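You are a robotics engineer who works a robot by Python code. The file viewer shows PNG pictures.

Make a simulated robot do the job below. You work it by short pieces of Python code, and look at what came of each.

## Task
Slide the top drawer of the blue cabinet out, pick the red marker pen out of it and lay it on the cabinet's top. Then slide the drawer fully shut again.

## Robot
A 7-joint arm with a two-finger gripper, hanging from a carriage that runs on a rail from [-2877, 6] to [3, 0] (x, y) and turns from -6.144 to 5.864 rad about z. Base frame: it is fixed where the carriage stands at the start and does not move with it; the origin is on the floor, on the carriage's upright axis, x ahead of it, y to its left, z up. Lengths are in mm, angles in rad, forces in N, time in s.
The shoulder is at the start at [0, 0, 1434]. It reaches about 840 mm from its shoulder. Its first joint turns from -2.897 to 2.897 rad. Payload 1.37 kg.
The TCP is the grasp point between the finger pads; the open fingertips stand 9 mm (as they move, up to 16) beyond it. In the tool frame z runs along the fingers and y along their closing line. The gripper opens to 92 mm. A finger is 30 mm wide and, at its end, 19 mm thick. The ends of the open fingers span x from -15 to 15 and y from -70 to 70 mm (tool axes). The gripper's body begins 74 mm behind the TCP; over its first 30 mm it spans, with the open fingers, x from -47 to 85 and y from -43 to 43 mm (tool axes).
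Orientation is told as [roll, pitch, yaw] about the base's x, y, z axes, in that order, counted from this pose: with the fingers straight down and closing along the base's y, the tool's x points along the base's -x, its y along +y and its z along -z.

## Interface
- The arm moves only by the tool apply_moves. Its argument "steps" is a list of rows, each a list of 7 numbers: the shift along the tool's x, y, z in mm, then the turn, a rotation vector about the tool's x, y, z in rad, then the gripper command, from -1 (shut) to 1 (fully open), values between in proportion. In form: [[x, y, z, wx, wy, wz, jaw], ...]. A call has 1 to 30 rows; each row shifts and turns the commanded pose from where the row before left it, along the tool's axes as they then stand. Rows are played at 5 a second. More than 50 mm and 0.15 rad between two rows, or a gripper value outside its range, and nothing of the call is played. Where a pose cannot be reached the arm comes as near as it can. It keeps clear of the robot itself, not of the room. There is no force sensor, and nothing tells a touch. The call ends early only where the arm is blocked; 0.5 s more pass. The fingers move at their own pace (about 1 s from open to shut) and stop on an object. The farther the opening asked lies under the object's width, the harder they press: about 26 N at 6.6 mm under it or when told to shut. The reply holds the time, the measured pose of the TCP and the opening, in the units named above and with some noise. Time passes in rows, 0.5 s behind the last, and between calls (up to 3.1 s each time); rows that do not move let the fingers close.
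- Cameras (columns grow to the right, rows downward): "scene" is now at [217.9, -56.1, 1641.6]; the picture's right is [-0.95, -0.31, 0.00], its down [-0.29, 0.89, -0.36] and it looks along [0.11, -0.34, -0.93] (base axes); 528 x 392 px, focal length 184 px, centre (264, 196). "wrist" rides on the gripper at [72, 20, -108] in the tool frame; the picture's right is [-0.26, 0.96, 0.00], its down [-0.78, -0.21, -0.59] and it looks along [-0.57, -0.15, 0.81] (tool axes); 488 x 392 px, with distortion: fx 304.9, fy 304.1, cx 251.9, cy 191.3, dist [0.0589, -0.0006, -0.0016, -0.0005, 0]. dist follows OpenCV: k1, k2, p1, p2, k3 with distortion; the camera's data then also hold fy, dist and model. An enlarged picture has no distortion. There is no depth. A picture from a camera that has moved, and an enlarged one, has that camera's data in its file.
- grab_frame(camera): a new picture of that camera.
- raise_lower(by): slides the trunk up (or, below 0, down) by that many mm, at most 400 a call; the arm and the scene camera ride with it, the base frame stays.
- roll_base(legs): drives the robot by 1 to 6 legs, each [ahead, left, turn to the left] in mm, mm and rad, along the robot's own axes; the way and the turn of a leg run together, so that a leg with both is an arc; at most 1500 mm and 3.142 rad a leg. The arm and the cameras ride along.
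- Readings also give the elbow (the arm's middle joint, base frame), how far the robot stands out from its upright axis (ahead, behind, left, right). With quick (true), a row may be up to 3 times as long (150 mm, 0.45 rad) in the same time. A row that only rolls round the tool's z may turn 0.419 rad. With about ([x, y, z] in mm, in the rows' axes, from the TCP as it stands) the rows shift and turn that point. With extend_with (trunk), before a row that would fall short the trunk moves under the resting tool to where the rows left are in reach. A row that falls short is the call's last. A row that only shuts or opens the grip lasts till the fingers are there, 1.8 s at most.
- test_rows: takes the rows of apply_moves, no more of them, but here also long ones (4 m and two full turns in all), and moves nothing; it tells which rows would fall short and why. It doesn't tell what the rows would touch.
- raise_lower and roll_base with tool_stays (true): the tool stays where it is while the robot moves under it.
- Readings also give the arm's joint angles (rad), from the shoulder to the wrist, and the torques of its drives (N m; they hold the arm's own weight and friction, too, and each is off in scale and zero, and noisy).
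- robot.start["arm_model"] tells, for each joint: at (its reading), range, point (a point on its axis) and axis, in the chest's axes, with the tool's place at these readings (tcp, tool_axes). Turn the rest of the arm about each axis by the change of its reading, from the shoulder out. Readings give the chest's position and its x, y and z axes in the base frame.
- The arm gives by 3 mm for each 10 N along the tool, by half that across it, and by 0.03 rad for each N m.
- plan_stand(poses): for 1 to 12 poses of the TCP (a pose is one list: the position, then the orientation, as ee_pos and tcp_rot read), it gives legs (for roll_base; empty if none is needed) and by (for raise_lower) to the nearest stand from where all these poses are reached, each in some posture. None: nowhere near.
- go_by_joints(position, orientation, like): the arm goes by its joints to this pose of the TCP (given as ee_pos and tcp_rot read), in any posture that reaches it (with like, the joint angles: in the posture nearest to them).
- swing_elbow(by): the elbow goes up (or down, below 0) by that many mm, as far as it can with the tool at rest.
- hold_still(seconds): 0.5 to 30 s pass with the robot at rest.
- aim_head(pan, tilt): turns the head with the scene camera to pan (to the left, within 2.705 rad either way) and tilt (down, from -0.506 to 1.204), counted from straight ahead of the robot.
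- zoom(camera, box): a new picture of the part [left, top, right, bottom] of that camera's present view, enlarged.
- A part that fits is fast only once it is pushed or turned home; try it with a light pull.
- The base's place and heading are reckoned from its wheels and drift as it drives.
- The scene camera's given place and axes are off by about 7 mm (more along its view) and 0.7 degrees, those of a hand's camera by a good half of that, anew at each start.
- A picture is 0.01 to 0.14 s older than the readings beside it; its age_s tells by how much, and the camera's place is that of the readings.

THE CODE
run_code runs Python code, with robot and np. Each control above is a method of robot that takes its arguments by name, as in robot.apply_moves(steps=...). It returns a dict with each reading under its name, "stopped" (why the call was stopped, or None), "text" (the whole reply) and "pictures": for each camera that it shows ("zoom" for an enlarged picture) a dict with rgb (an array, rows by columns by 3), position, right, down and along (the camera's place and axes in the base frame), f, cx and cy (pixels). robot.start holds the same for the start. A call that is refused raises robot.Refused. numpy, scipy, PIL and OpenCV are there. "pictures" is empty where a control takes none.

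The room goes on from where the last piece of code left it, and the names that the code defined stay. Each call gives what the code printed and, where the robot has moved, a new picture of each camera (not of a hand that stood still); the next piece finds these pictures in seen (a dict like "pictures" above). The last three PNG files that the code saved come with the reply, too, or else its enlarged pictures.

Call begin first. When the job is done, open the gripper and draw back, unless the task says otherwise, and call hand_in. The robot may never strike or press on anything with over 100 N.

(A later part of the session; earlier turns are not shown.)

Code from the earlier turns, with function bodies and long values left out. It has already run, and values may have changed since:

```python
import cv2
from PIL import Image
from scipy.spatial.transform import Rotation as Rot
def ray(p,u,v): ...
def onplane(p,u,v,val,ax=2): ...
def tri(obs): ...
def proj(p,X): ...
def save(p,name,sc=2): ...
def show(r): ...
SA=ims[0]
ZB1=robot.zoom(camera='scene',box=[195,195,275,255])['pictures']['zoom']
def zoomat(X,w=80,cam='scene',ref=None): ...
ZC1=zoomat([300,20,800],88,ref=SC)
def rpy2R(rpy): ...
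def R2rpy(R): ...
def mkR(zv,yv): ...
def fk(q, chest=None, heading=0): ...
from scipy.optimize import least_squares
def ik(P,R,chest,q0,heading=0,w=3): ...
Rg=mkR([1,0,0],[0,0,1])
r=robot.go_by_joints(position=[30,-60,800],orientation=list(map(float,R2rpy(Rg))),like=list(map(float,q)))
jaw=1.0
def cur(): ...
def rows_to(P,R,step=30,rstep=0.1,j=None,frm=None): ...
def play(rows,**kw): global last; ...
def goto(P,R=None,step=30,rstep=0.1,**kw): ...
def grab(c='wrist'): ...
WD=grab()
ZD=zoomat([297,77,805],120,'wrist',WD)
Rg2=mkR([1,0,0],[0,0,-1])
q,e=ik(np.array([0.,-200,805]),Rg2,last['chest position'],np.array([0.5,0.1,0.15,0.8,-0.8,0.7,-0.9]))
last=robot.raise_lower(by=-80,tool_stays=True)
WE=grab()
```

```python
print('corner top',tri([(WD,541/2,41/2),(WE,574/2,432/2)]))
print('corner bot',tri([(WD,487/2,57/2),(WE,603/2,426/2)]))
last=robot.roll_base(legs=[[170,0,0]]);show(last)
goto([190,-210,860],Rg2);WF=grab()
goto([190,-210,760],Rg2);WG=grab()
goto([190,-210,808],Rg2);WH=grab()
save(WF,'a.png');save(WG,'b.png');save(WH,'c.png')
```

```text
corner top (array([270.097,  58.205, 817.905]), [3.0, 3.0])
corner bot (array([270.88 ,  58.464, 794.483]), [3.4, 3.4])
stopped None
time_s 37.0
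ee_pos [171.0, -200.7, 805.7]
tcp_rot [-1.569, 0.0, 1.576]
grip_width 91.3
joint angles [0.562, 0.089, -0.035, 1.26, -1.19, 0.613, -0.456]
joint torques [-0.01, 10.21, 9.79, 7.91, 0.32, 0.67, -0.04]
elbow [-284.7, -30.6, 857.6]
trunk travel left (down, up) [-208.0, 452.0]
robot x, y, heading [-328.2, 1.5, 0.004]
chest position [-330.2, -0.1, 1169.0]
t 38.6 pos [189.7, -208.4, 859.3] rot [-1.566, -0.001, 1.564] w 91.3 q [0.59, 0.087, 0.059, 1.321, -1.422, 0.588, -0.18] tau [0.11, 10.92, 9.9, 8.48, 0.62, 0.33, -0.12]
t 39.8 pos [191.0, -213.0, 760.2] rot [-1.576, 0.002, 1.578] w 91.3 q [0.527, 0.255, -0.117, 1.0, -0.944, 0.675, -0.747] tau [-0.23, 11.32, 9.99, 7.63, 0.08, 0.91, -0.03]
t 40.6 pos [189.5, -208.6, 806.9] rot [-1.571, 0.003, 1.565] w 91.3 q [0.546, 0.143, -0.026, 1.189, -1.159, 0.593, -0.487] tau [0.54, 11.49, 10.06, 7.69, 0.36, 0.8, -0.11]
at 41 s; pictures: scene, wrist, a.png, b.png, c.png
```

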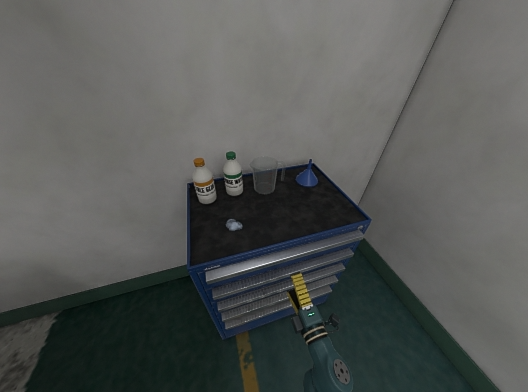

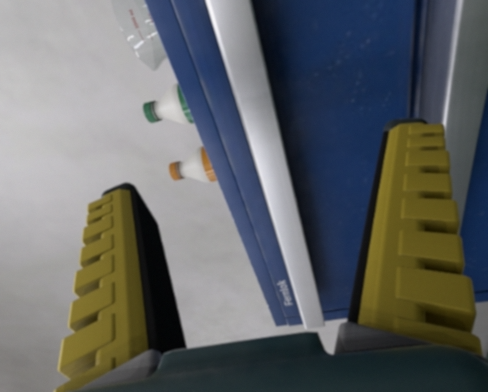

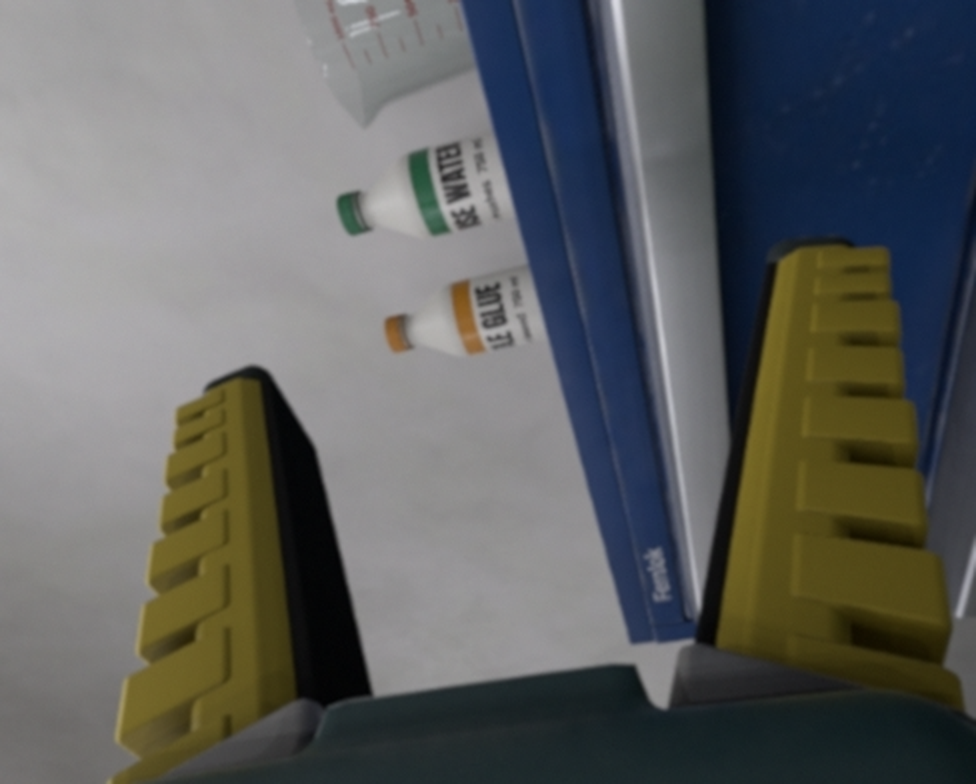

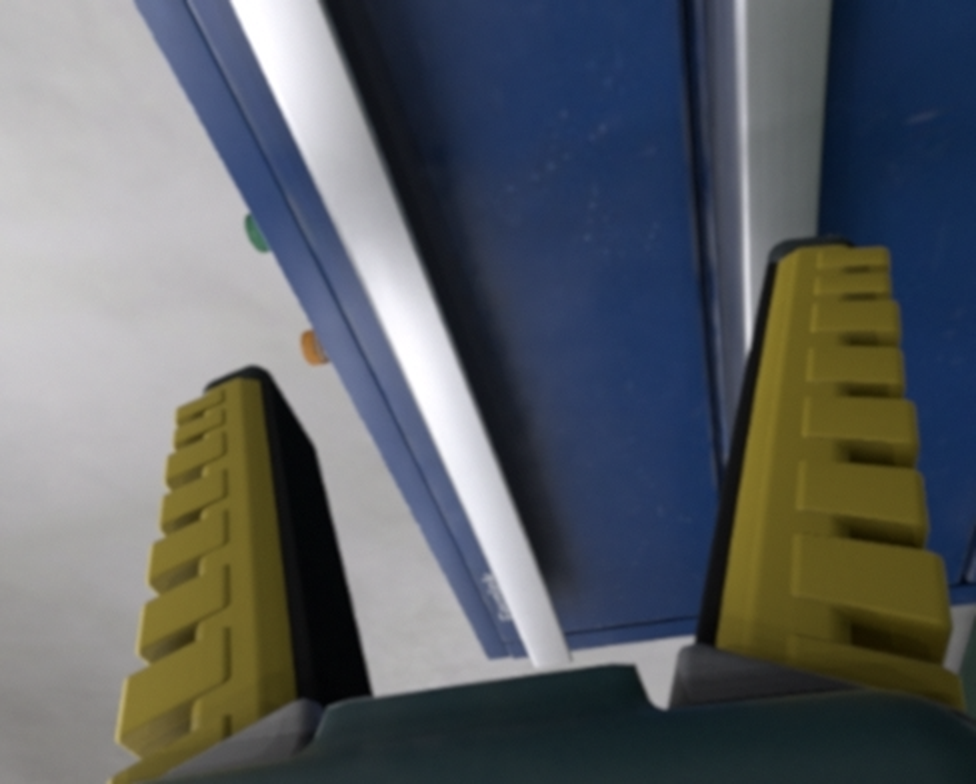

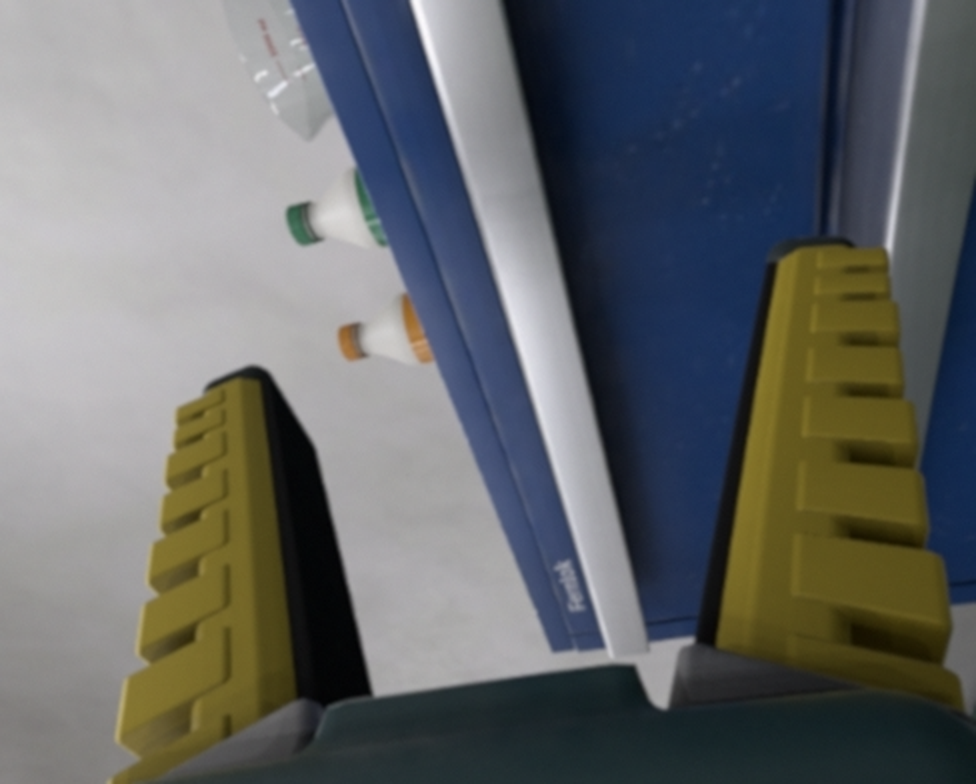

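```python
def fitline(obs,x0=280,z0=810):
    def f(v):
        a=np.array([v[0],-210,v[1]]);d=np.array([v[2],1,0]);out=[]
        for p,pts in obs:
            for u,w in pts:
                o,e=ray(p,u/2-0.25,w/2-0.25);n=np.cross(d,e);out.append((a-o)@n/np.linalg.norm(n))
        return np.array(out)
    o=least_squares(f,[x0,z0,0]);return o.x,np.round(o.fun,1)
print('bot',fitline([(WF,[(706,0),(716,230),(729,430)]),(WG,[(321,0),(440,330),(572,660)]),(WH,[(503,0),(575,330),(648,650)])]))
print('top',fitline([(WF,[(612,0),(697,600)]),(WG,[(230,0),(535,662)]),(WH,[(410,0),(610,655)])]))
print('cab top',fitline([(WF,[(462,0),(630,641)]),(WG,[(135,0),(487,657)]),(WH,[(291,0),(553,651)])]))
print('gap',fitline([(WF,[(975,215),(925,480)]),(WG,[(683,0),(718,480)]),(WH,[(826,0),(822,230)])]))
print('corner',tri([(WF,630/2,641/2),(WG,487/2,657/2),(WH,553/2,651/2),(WE,535/2,449/2)]))
# the fingertips in the wrist picture, as a check of the camera
p,R=cur()
for y in (-45.6,45.6):
    for x in (-15,15): print(y,x,2*proj(WH,p+R@np.array([x,y,9])))
```

```text
bot (array([273.166, 792.921,   0.001]), array([-0.5,  0.2,  0.5, -1.1,  1.6, -0.4, -1.3, -0.4,  1.4]))
top (array([276.371, 815.563,   0.005]), array([-0. , -0.2, -0. , -0.3, -0. ,  0.5]))
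cab top (array([309.663, 856.513,  -0.005]), array([-0.1,  0.5,  0.2,  0.3, -0.4, -0.6]))
gap (array([308.185, 695.124,  -0.011]), array([-0.9,  0.2, -1.2,  0.4,  1.7, -0.4]))
corner (array([312.765, 105.509, 857.661]), [0.5, 1.6, 0.6, 1.0])
-45.6 -15 [343.969 435.511]
-45.6 15 [287.615 337.02 ]
45.6 -15 [715.373 355.091]
45.6 15 [705.791 233.523]
at 41 s; pictures: none, as the robot has not moved
```

```python
jaw=0.35
goto([250,-215,804],Rg2,step=20)
WI=grab()
goto([285,-215,804],Rg2,step=8)
WJ=grab()
save(WI,'a.png');save(WJ,'b.png')
ZS=zoomat([285,-215,804],88,'scene');save(ZS,'c.png')
```

```text
t 41.9 pos [249.2, -213.6, 805.3] rot [-1.567, -0.001, 1.578] w 62.6 q [0.469, 0.374, -0.073, 0.939, -1.009, 0.567, -0.641] tau [0.65, 13.59, 11.16, 7.98, 0.05, 0.8, -0.12]
t 43.3 pos [286.1, -214.9, 803.5] rot [-1.568, -0.002, 1.568] w 62.6 q [0.417, 0.529, -0.115, 0.764, -0.855, 0.559, -0.796] tau [0.4, 15.37, 11.57, 8.16, -0.16, 0.94, -0.07]
at 43 s; pictures: scene, wrist, a.png, b.png, c.png
```

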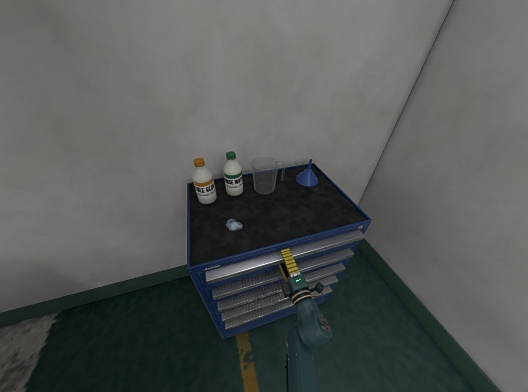

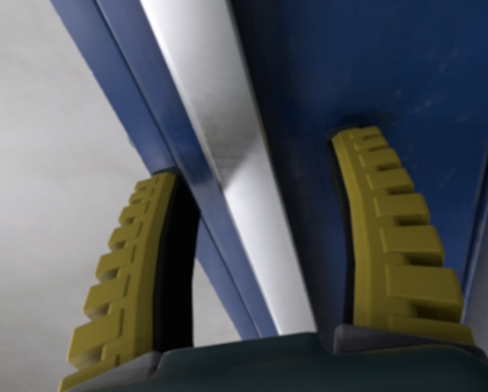

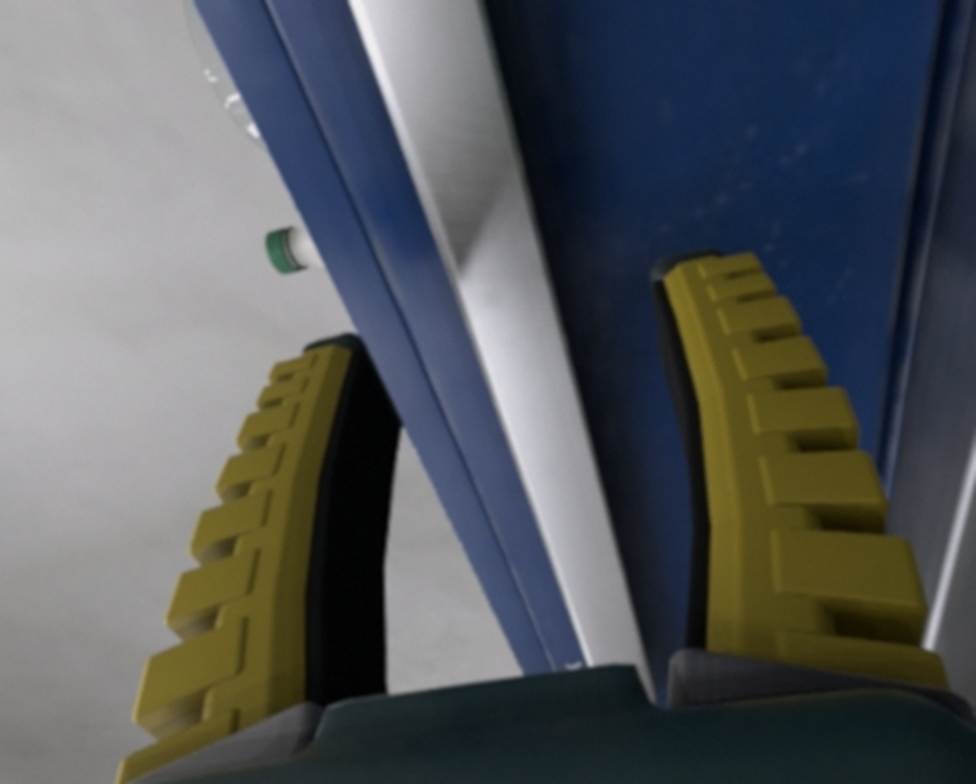

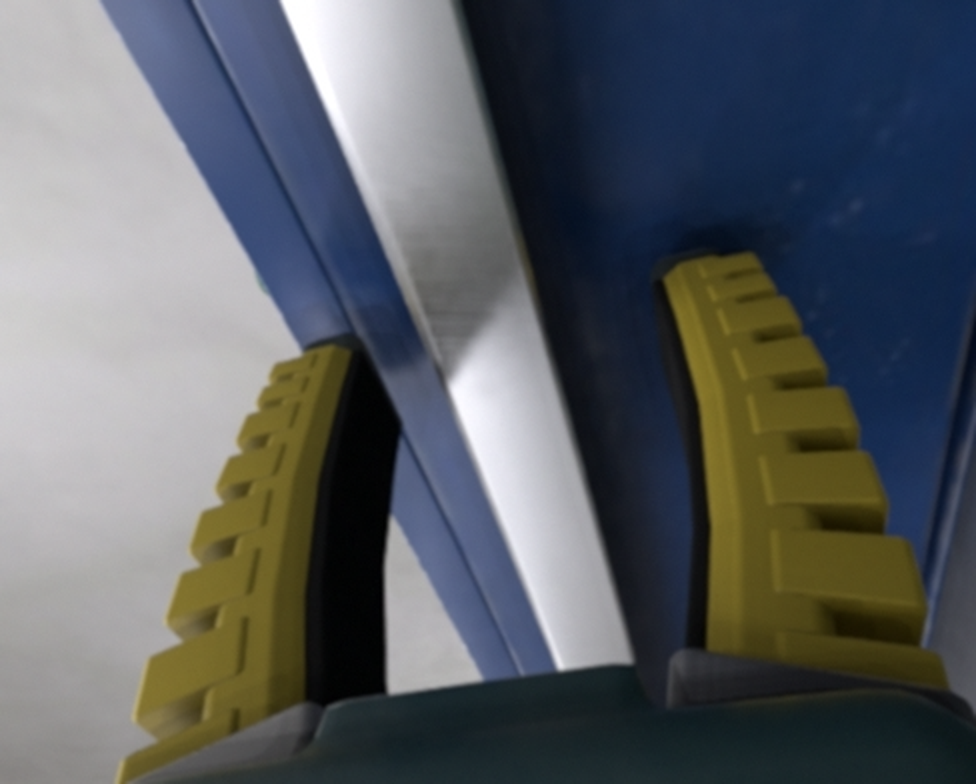

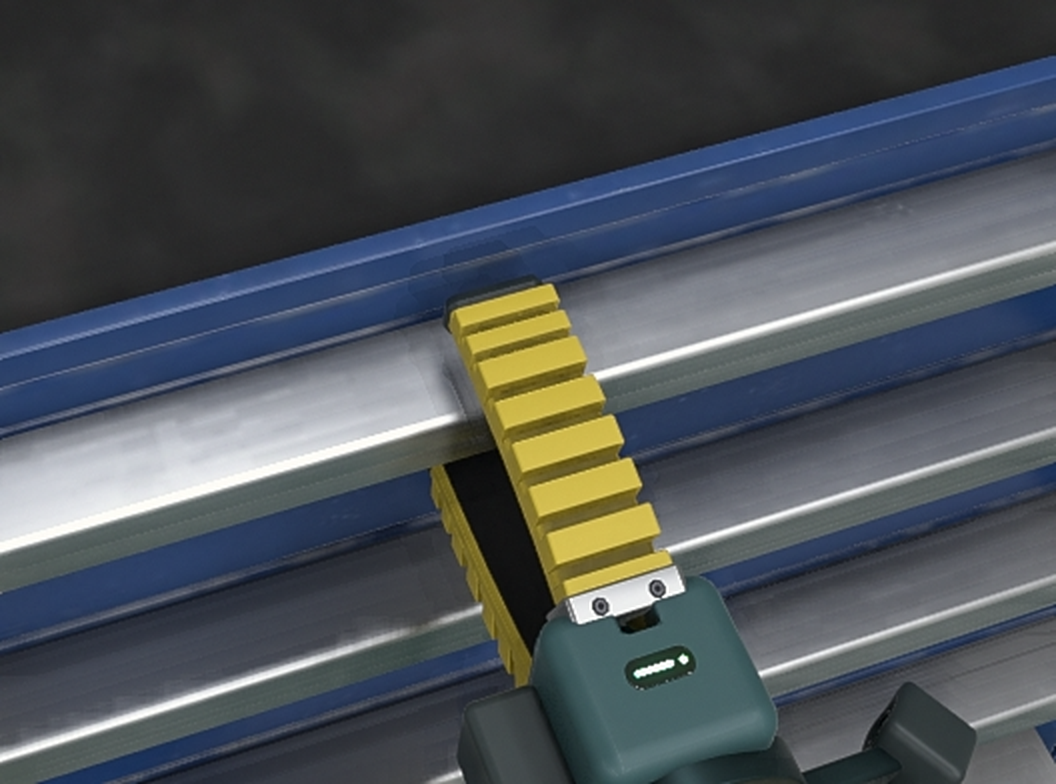

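```python
jaw=-1.0
play([[0,0,0,0,0,0,jaw]]*3);show(last)
save(grab(),'a.png')
save(zoomat([285,-215,804],88,'scene'),'c.png')
```

```text
stopped None
time_s 44.6
ee_pos [286.4, -216.0, 809.4]
tcp_rot [-1.593, 0.0, 1.57]
grip_width 19.0
joint angles [0.414, 0.539, -0.12, 0.756, -0.815, 0.576, -0.834]
joint torques [0.73, 12.29, 8.7, 5.75, -0.36, 0.33, -0.09]
elbow [-169.9, -71.6, 905.9]
trunk travel left (down, up) [-208.0, 452.0]
robot x, y, heading [-329.6, -0.5, 0.005]
chest position [-330.5, 0.3, 1169.1]
at 45 s; pictures: scene, wrist, a.png, c.png
```

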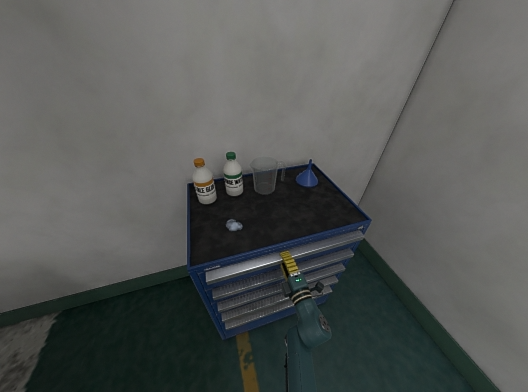

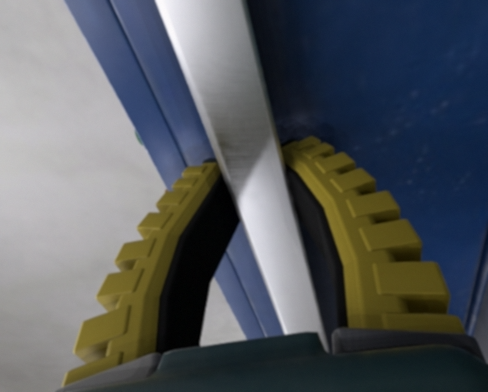

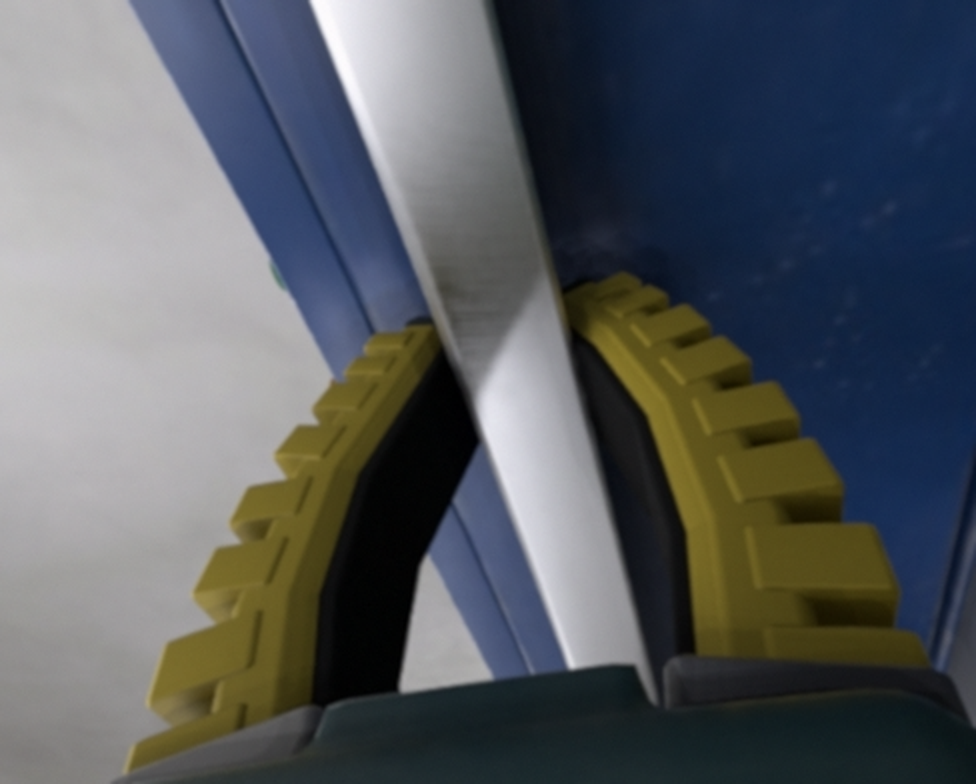

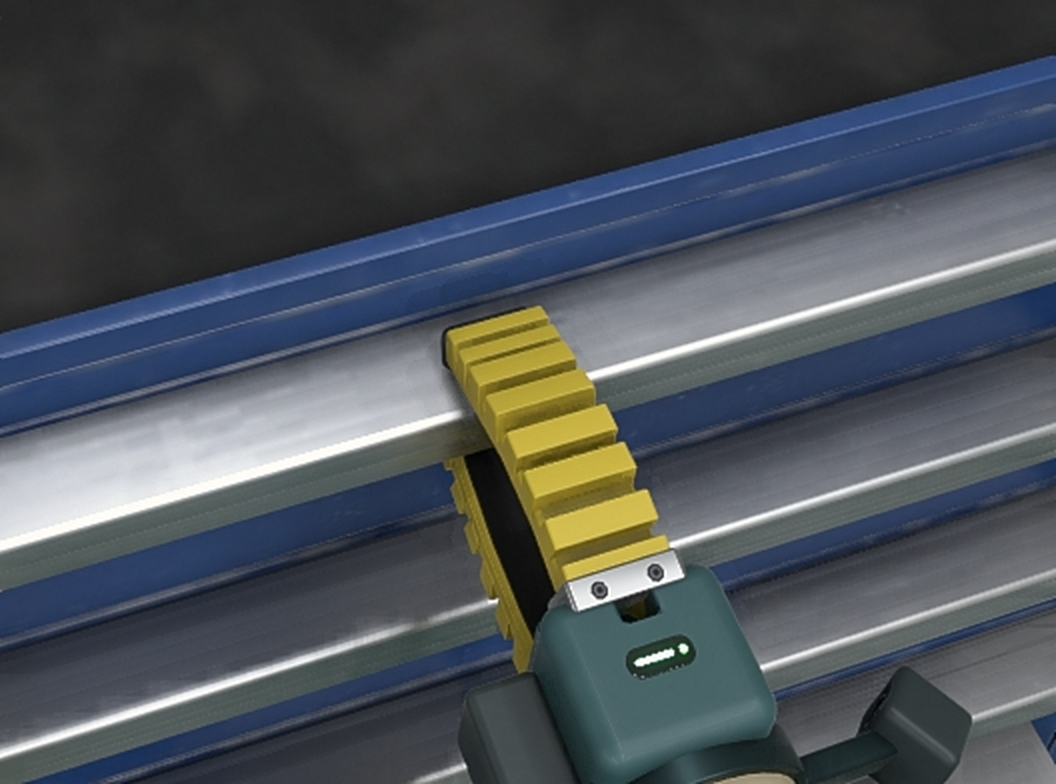

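```python
def rel(dP,step=5,Rf=None):
    Rf=Rg2 if Rf is None else Rf
    dP=np.array(dP,float);n=max(1,int(np.ceil(np.linalg.norm(dP)/step)))
    r=play([[float(x) for x in np.r_[Rf.T@dP/n,0,0,0,jaw]]]*n)
    print('t',r['time_s'],'pos',r['ee_pos'],'rot',r['tcp_rot'],'w',r['grip_width'],'q',r['joint angles'],'tau',r['joint torques'])
    return r
rel([0,0,5])
rel([-15,0,0],3)
rel([-25,0,0],4)
save(zoomat([285,-215,804],120,'scene'),'c.png')
```

```text
t 45.3 pos [285.9, -216.0, 809.6] rot [-1.585, 0.002, 1.57] w 21.2 q [0.415, 0.529, -0.113, 0.768, -0.84, 0.565, -0.81] tau [0.82, 16.27, 12.84, 9.07, -0.09, 1.72, 0.07]
t 46.6 pos [271.1, -215.2, 808.1] rot [-1.585, 0.002, 1.57] w 21.2 q [0.436, 0.456, -0.091, 0.848, -0.901, 0.56, -0.747] tau [0.55, 14.77, 12.64, 8.84, -0.06, 1.41, 0.05]
t 48.4 pos [244.2, -216.7, 808.6] rot [-1.587, 0.0, 1.569] w 21.9 q [0.471, 0.349, -0.059, 0.96, -0.986, 0.569, -0.66] tau [-0.6, 15.68, 13.82, 10.47, 0.19, 1.67, 0.01]
at 48 s; pictures: scene, wrist, c.png
```

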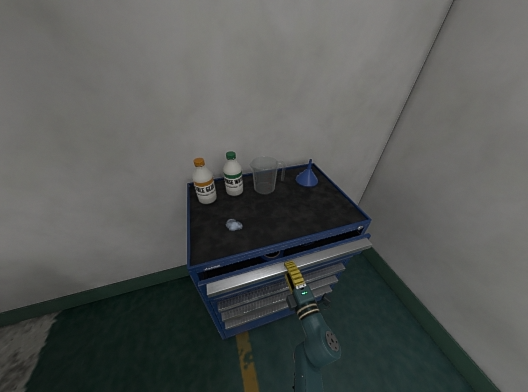

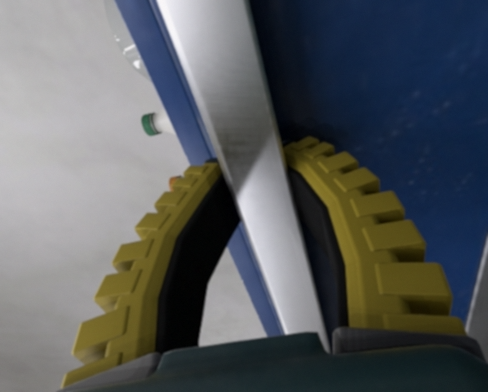

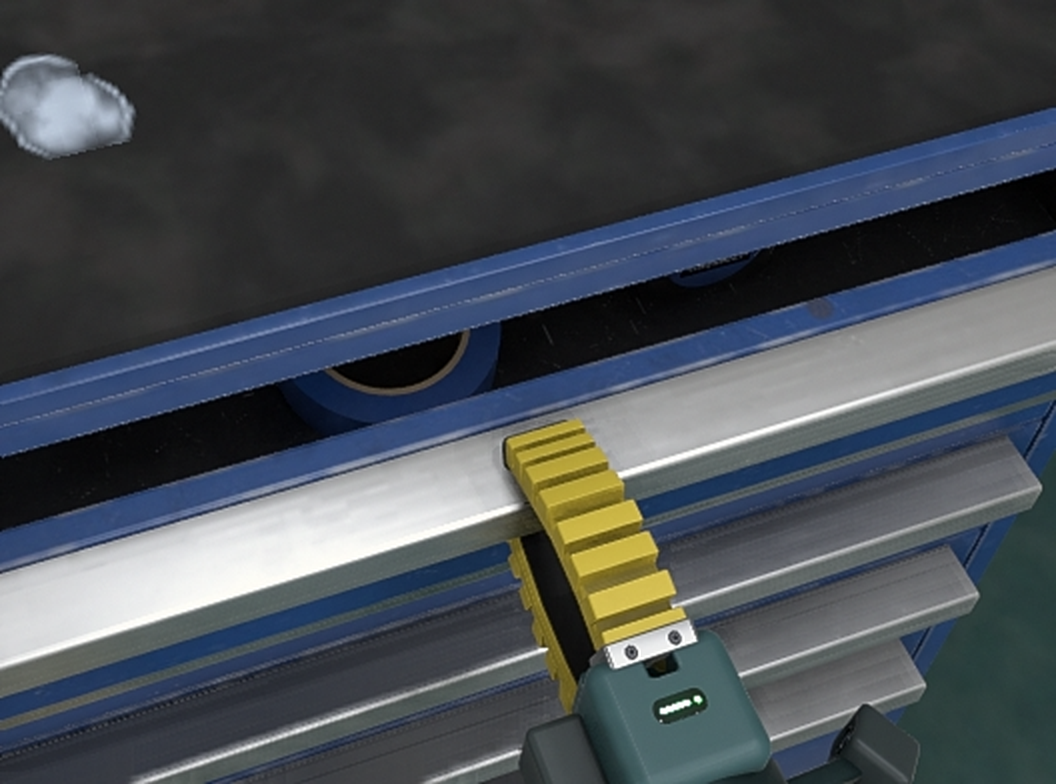

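```python
rel([-75,0,0],6)
rel([-75,0,0],6)
r=robot.aim_head(pan=-0.5,tilt=1.0)
save(zoomat([270,-230,750],240,'scene'),'c.png')
```

```text
t 51.4 pos [171.0, -216.5, 808.5] rot [-1.587, 0.002, 1.567] w 21.9 q [0.595, 0.093, 0.007, 1.204, -1.173, 0.648, -0.476] tau [0.02, 11.75, 12.16, 10.41, 0.47, 1.49, -0.02]
t 54.4 pos [94.7, -215.6, 808.0] rot [-1.588, 0.0, 1.567] w 21.4 q [0.761, -0.108, 0.045, 1.379, -1.286, 0.796, -0.38] tau [0.38, 7.63, 9.34, 8.69, 0.63, 0.95, -0.12]
at 56 s; pictures: scene, wrist, c.png
```

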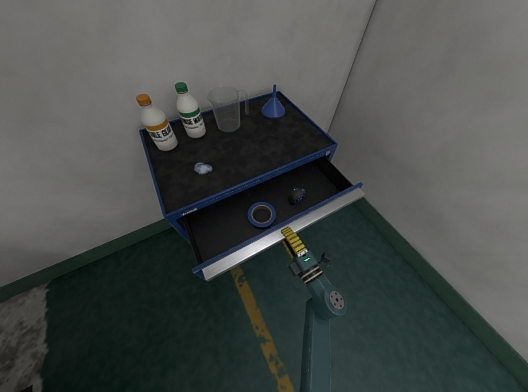

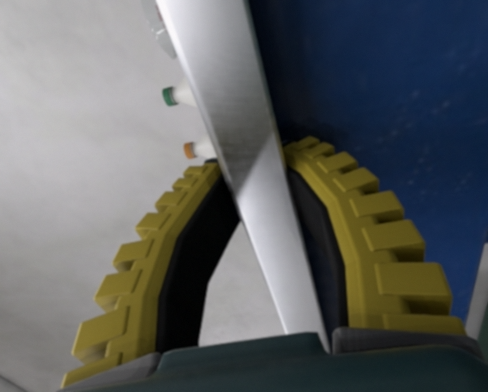

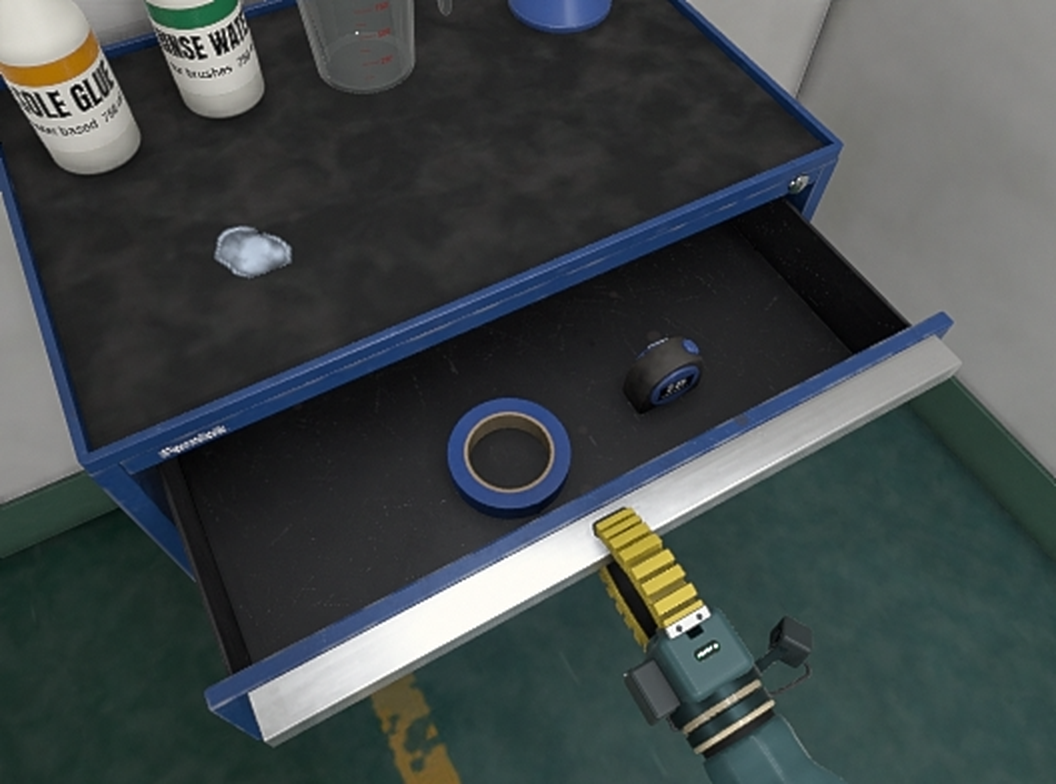

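```python
print(robot.test_rows(steps=[[0,0,-20,0,0,0,-1]]*10)['text'])
rel([-40,0,0],5)
rel([-40,0,0],5)
save(zoomat([250,-230,750],260,'scene'),'c.png')
```

```text
every row is in reach
t 57.4 pos [56.0, -215.9, 808.1] rot [-1.586, 0.0, 1.571] w 21.2 q [0.876, -0.197, 0.058, 1.45, -1.339, 0.904, -0.346] tau [0.44, 6.04, 8.96, 8.62, 0.81, 0.51, -0.02]
t 59.4 pos [16.4, -215.6, 808.6] rot [-1.588, 0.0, 1.571] w 19.9 q [1.011, -0.272, 0.066, 1.506, -1.384, 1.033, -0.326] tau [-0.09, 3.44, 6.89, 7.92, 0.42, 0.88, -0.13]
at 59 s; pictures: scene, wrist, c.png
```

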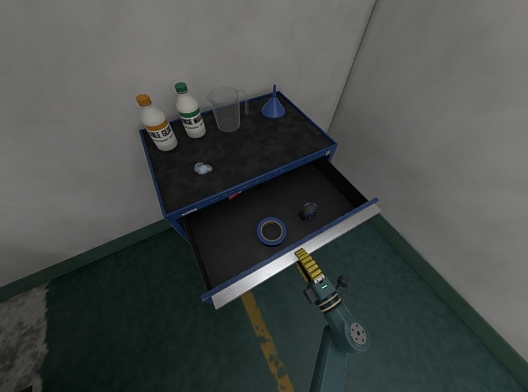

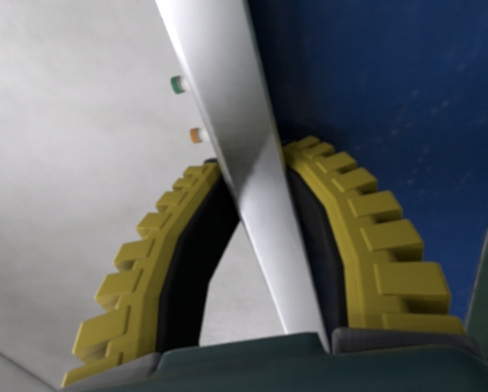

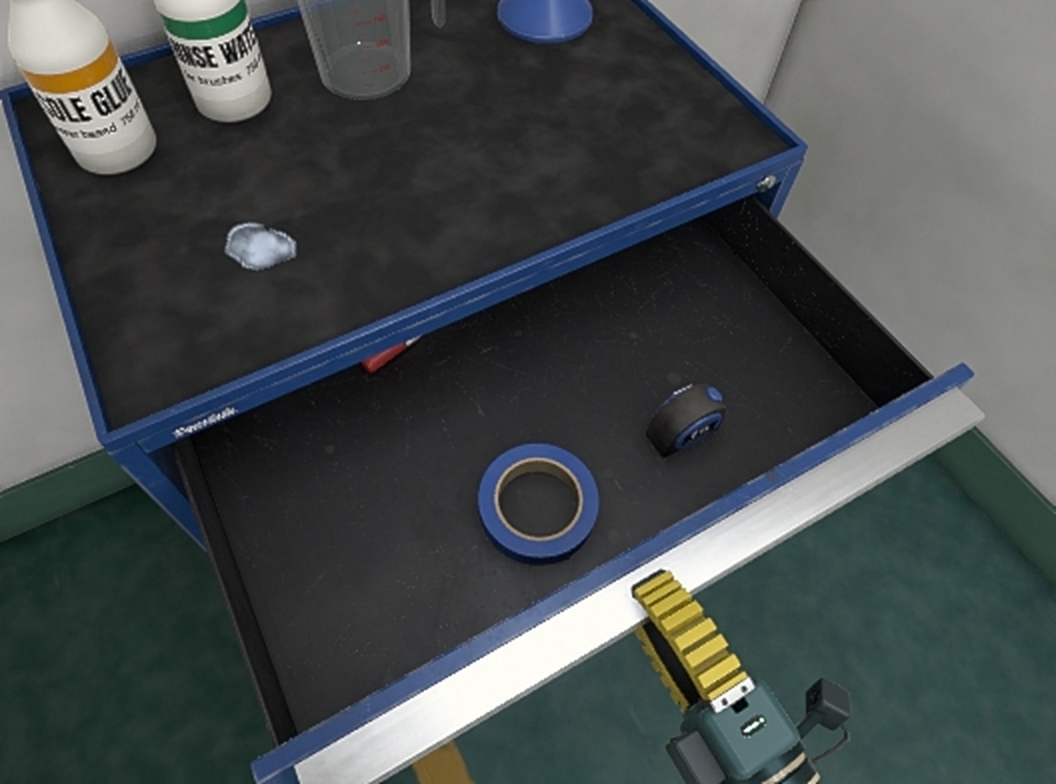

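```python
def jac_force(r,r0=None):
    q=np.array(r['joint angles']);J=[]
    for i in range(7):
        dq=np.zeros(7);dq[i]=1e-4
        J.append((fk(q+dq)[1]-fk(q)[1])/1e-4/1000)
    return np.array(J)
print(jac_force(last)[:,0])
for i in range(10):
    p0=np.array(last['ee_pos']);t0=np.array(last['joint torques'])
    rel([-15,0,0],4)
    d=p0[0]-last['ee_pos'][0]
    dt=np.array(last['joint torques'])-t0
    if d<12 or abs(last['joint torques'][0])>2.5 or last['stopped'] or last['grip_width']>24 or last['grip_width']<15:
        print('stop',d,dt);break
save(zoomat([220,-230,750],300,'scene'),'c.png')
```

```text
[-0.217  0.192  0.112  0.027 -0.055  0.    -0.   ]
t 60.6 pos [0.9, -215.5, 808.7] rot [-1.586, 0.0, 1.571] w 20.4 q [1.066, -0.295, 0.068, 1.524, -1.405, 1.087, -0.319] tau [0.35, 3.79, 7.5, 8.41, 0.94, 1.12, -0.07]
t 61.8 pos [-14.3, -215.3, 807.5] rot [-1.588, 0.0, 1.571] w 20.4 q [1.131, -0.316, 0.07, 1.538, -1.422, 1.15, -0.314] tau [0.52, 2.89, 6.64, 7.61, 0.8, 0.82, -0.17]
t 63.0 pos [-29.8, -215.5, 808.4] rot [-1.586, 0.0, 1.571] w 20.4 q [1.196, -0.335, 0.073, 1.55, -1.445, 1.213, -0.309] tau [-0.3, 2.94, 6.63, 7.77, 0.8, 0.68, -0.05]
t 64.1 pos [-43.7, -215.1, 808.7] rot [-1.588, 0.0, 1.572] w 20.1 q [1.264, -0.349, 0.073, 1.559, -1.463, 1.279, -0.305] tau [-0.41, 2.25, 5.92, 7.0, 0.68, 0.4, 0.0]
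t 65.2 pos [-59.7, -217.0, 808.2] rot [-1.586, 0.0, 1.572] w 20.1 q [1.335, -0.363, 0.077, 1.569, -1.485, 1.347, -0.3] tau [-0.01, 1.68, 6.44, 7.49, 0.82, 0.86, -0.09]
t 66.4 pos [-75.6, -215.5, 808.6] rot [-1.586, 0.0, 1.572] w 20.1 q [1.41, -0.374, 0.077, 1.574, -1.508, 1.417, -0.298] tau [-0.1, 1.97, 6.18, 7.33, 0.9, 0.92, -0.04]
t 67.6 pos [-91.6, -215.6, 807.8] rot [-1.586, 0.0, 1.572] w 20.1 q [1.485, -0.379, 0.079, 1.576, -1.529, 1.489, -0.297] tau [0.58, 1.89, 6.41, 7.51, 0.89, 0.93, -0.01]
t 68.7 pos [-106.4, -214.5, 807.9] rot [-1.586, 0.0, 1.572] w 20.1 q [1.56, -0.382, 0.08, 1.578, -1.552, 1.562, -0.295] tau [0.4, 1.57, 5.98, 7.28, 0.9, 0.93, -0.05]
t 69.8 pos [-110.2, -214.8, 806.9] rot [-1.591, -0.001, 1.572] w 15.3 q [1.607, -0.38, 0.079, 1.571, -1.566, 1.607, -0.3] tau [3.91, 2.58, 6.24, 7.39, 2.42, 1.43, -0.09]
stop 3.799999999999997 [ 3.51  1.01  0.26  0.11  1.52  0.5  -0.04]
at 70 s; pictures: scene, wrist, c.png
```

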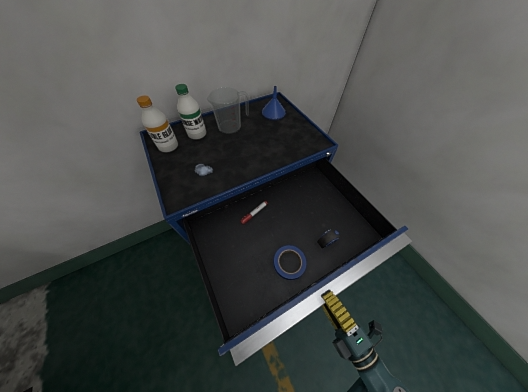

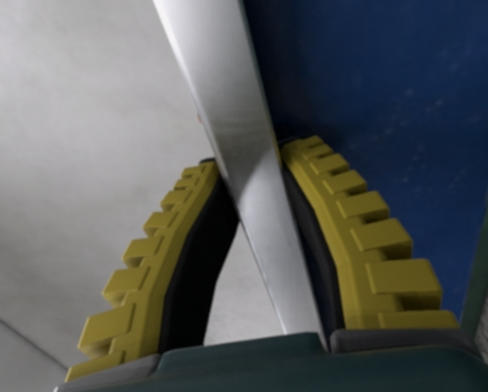

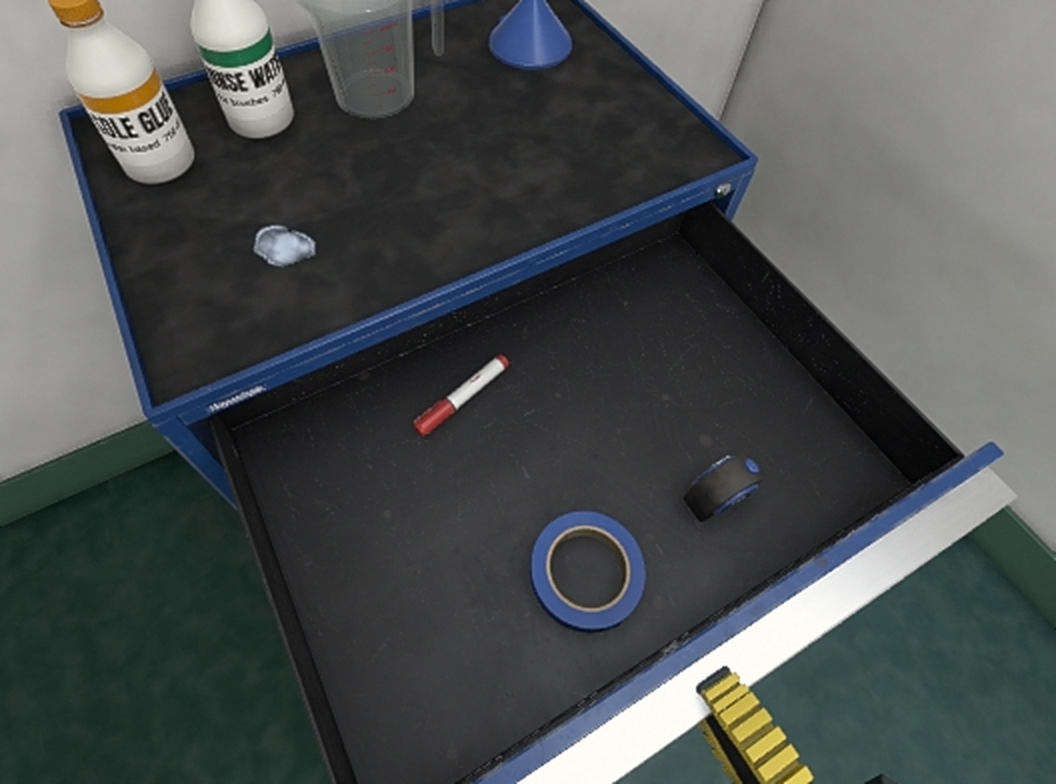

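```python
rel([10,0,0],4)
XOPEN=last['ee_pos'][0]
jaw=0.35
play([[0,0,0,0,0,0,jaw]]*3);show(last)
SD=grab('scene');ZD1=zoomat([250,-130,715],100,'scene',SD)
rel([-60,0,0],10)
save(ZD1,'a.png')
```

```text
t 70.6 pos [-109.0, -215.4, 807.4] rot [-1.589, -0.001, 1.57] w 18.4 q [1.581, -0.382, 0.08, 1.573, -1.557, 1.581, -0.298] tau [1.11, 1.85, 5.84, 7.28, 1.31, 1.09, -0.03]
stopped None
time_s 71.8
ee_pos [-112.5, -213.3, 807.7]
tcp_rot [-1.574, -0.003, 1.563]
grip_width 62.6
joint angles [1.595, -0.394, 0.086, 1.592, -1.574, 1.585, -0.284]
joint torques [0.43, 2.82, 6.0, 6.68, 1.32, 0.48, -0.08]
elbow [-328.2, 77.5, 864.5]
trunk travel left (down, up) [-208.0, 452.0]
robot x, y, heading [-329.6, -0.5, 0.005]
chest position [-330.5, 0.5, 1169.7]
t 73.5 pos [-171.9, -211.9, 807.9] rot [-1.574, -0.003, 1.562] w 62.6 q [1.892, -0.368, 0.091, 1.569, -1.658, 1.868, -0.29] tau [-0.16, 3.21, 5.83, 6.61, 1.31, 0.35, -0.04]
at 73 s; pictures: scene, wrist, a.png
```

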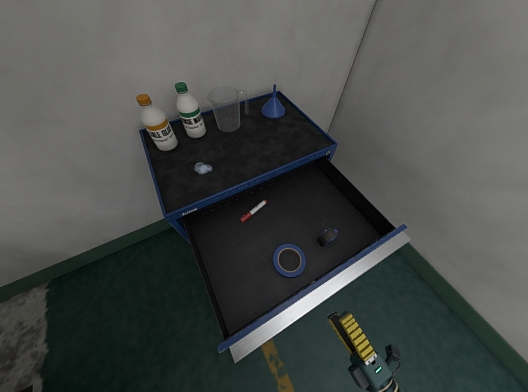

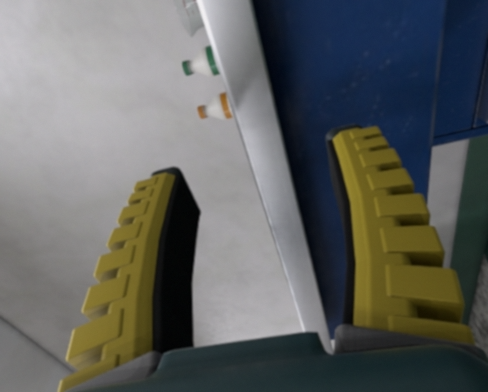

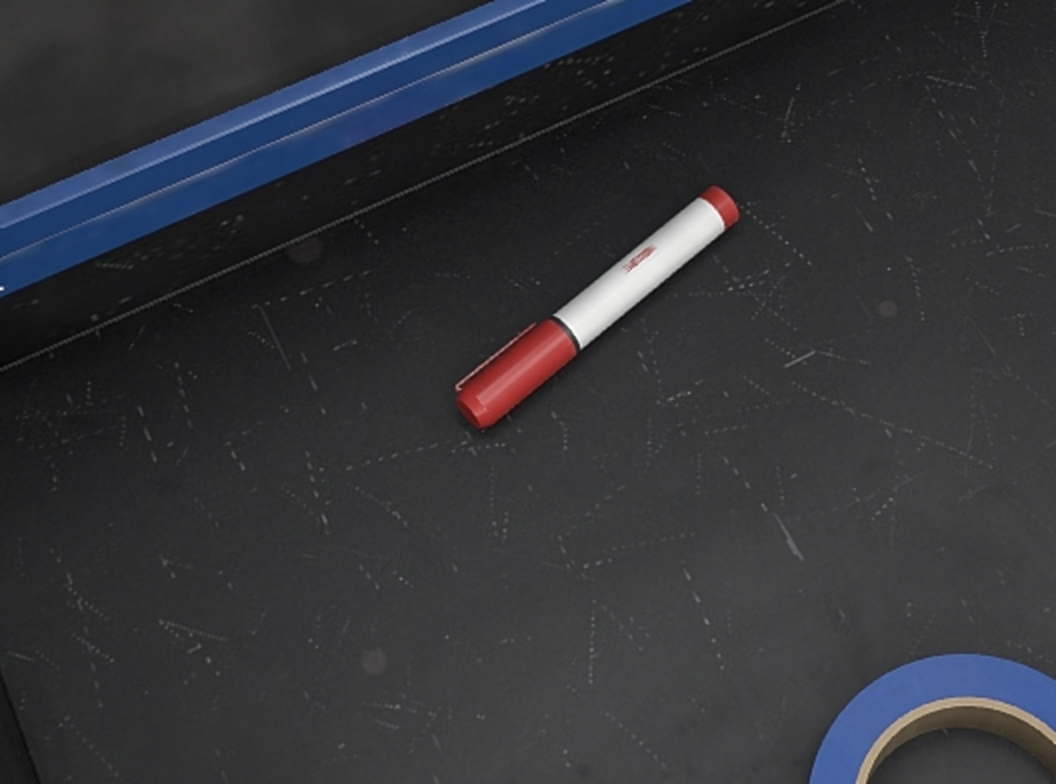

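```python
for uv in [(472,413),(726,200)]: print(onplane(ZD1,uv[0]/2,uv[1]/2,715))
last=robot.raise_lower(by=280);show(last)
SE=grab('scene');ZE1=zoomat([250,-130,715],88,'scene',SE);save(ZE1,'a.png')
```

```text
[ 254.42 -106.18  715.  ]
[ 291.333 -236.484  715.   ]
stopped None
time_s 78.4
ee_pos [-172.2, -213.4, 1087.0]
tcp_rot [-1.574, -0.003, 1.563]
grip_width 62.6
joint angles [1.89, -0.37, 0.098, 1.569, -1.656, 1.869, -0.284]
joint torques [0.4, 2.39, 6.16, 6.8, 1.41, 0.44, 0.0]
elbow [-310.2, 62.1, 1138.7]
trunk travel left (down, up) [-488.0, 172.0]
robot x, y, heading [-329.6, -0.5, 0.005]
chest position [-330.5, 0.9, 1447.2]
at 78 s; pictures: scene, wrist, a.png
```

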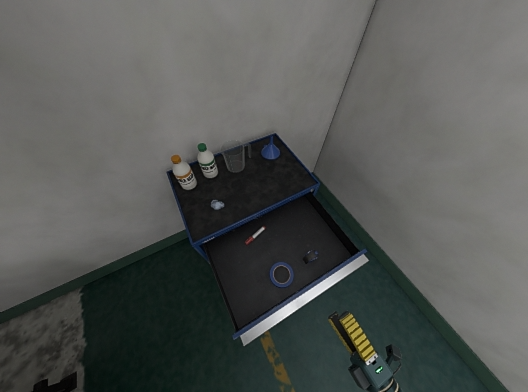

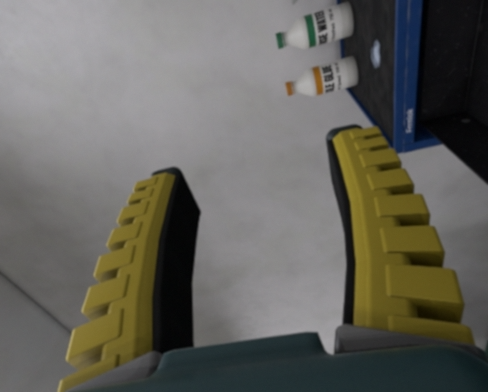

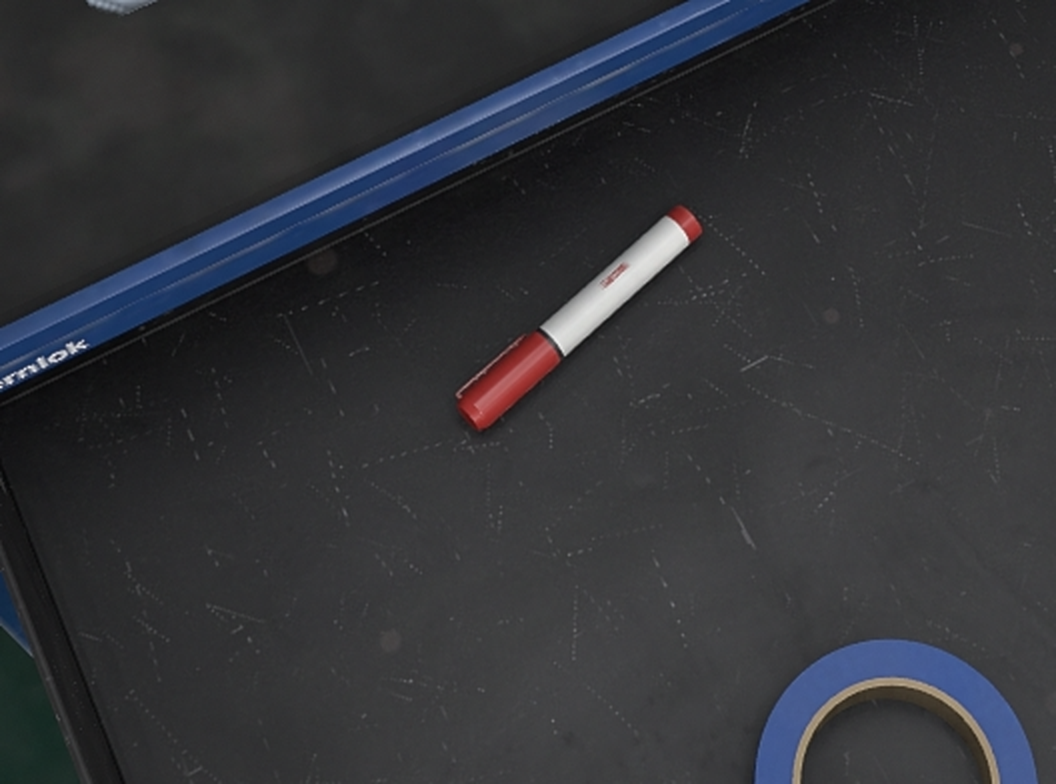

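```python
for a,b in [((472,413),(471,415)),((726,200),(691,218)),((567,333),(553,342))]: print(tri([(ZD1,a[0]/2,a[1]/2),(ZE1,b[0]/2,b[1]/2)]))
Rh=mkR([1,0,0],[0,1,0])
goto([-60,-190,1120],Rh,step=30,rstep=0.14)
r=robot.aim_head(pan=-0.9,tilt=1.2)
ref=grab('scene')
FP={}
for j in (0.0,-0.3,-0.6,-1.0):
    jaw=j;play([[0,0,0,0,0,0,jaw]]*2)
    p,R=cur()
    zz=zoomat(p-R[:,2]*60,88,'scene',ref);FP[j]=(zz,p,R,last['grip_width'],grab())
    print(j,last['grip_width'])
def rectify(zz,p,R,xo=-15,sc=4,yr=(-70,70),zr=(-170,30)):
    ys=np.arange(yr[0],yr[1],1/sc);zs=np.arange(zr[0],zr[1],1/sc)
    Y,Z=np.meshgrid(ys,zs)
    X=p+xo*R[:,0]+Y[...,None]*R[:,1]+Z[...,None]*R[:,2]-zz['position']
    d=X@zz['along'];u=zz['f']*(X@zz['right'])/d+zz['cx'];v=zz['f']*(X@zz['down'])/d+zz['cy']
    im=cv2.remap(np.asarray(zz['rgb']),u.astype(np.float32),v.astype(np.float32),cv2.INTER_CUBIC)
    for y in range(-60,61,20): cv2.line(im,(int((y-yr[0])*sc),0),(int((y-yr[0])*sc),im.shape[0]),(255,0,0) if y==0 else (255,255,255),1)
    for z_ in range(-160,31,20): cv2.line(im,(0,int((z_-zr[0])*sc)),(im.shape[1],int((z_-zr[0])*sc)),(255,0,0) if z_==0 else (255,255,255),1)
    return im
Image.fromarray(np.hstack([rectify(*FP[j][:3]) for j in (0.0,-0.3)])).save('a.png')
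Image.fromarray(np.hstack([rectify(*FP[j][:3]) for j in (-0.6,-1.0)])).save('b.png')
```

```text
(array([ 259.843, -105.328,  704.653]), [2.0, 2.0])
(array([ 288.357, -232.374,  722.712]), [2.1, 2.1])
(array([ 269.327, -151.371,  713.372]), [2.0, 2.0])
t 81.2 pos [-62.2, -189.6, 1121.4] rot [1.01, -1.567, -1.01] w 62.6 q [1.316, -0.557, 0.262, 1.663, -1.52, 1.319, 1.365] tau [0.52, 1.76, 6.27, 7.33, 1.32, 0.36, -0.07]
0.0 46.8
-0.3 32.7
-0.6 19.3
-1.0 0.0
at 86 s; pictures: scene, wrist, a.png, b.png
```

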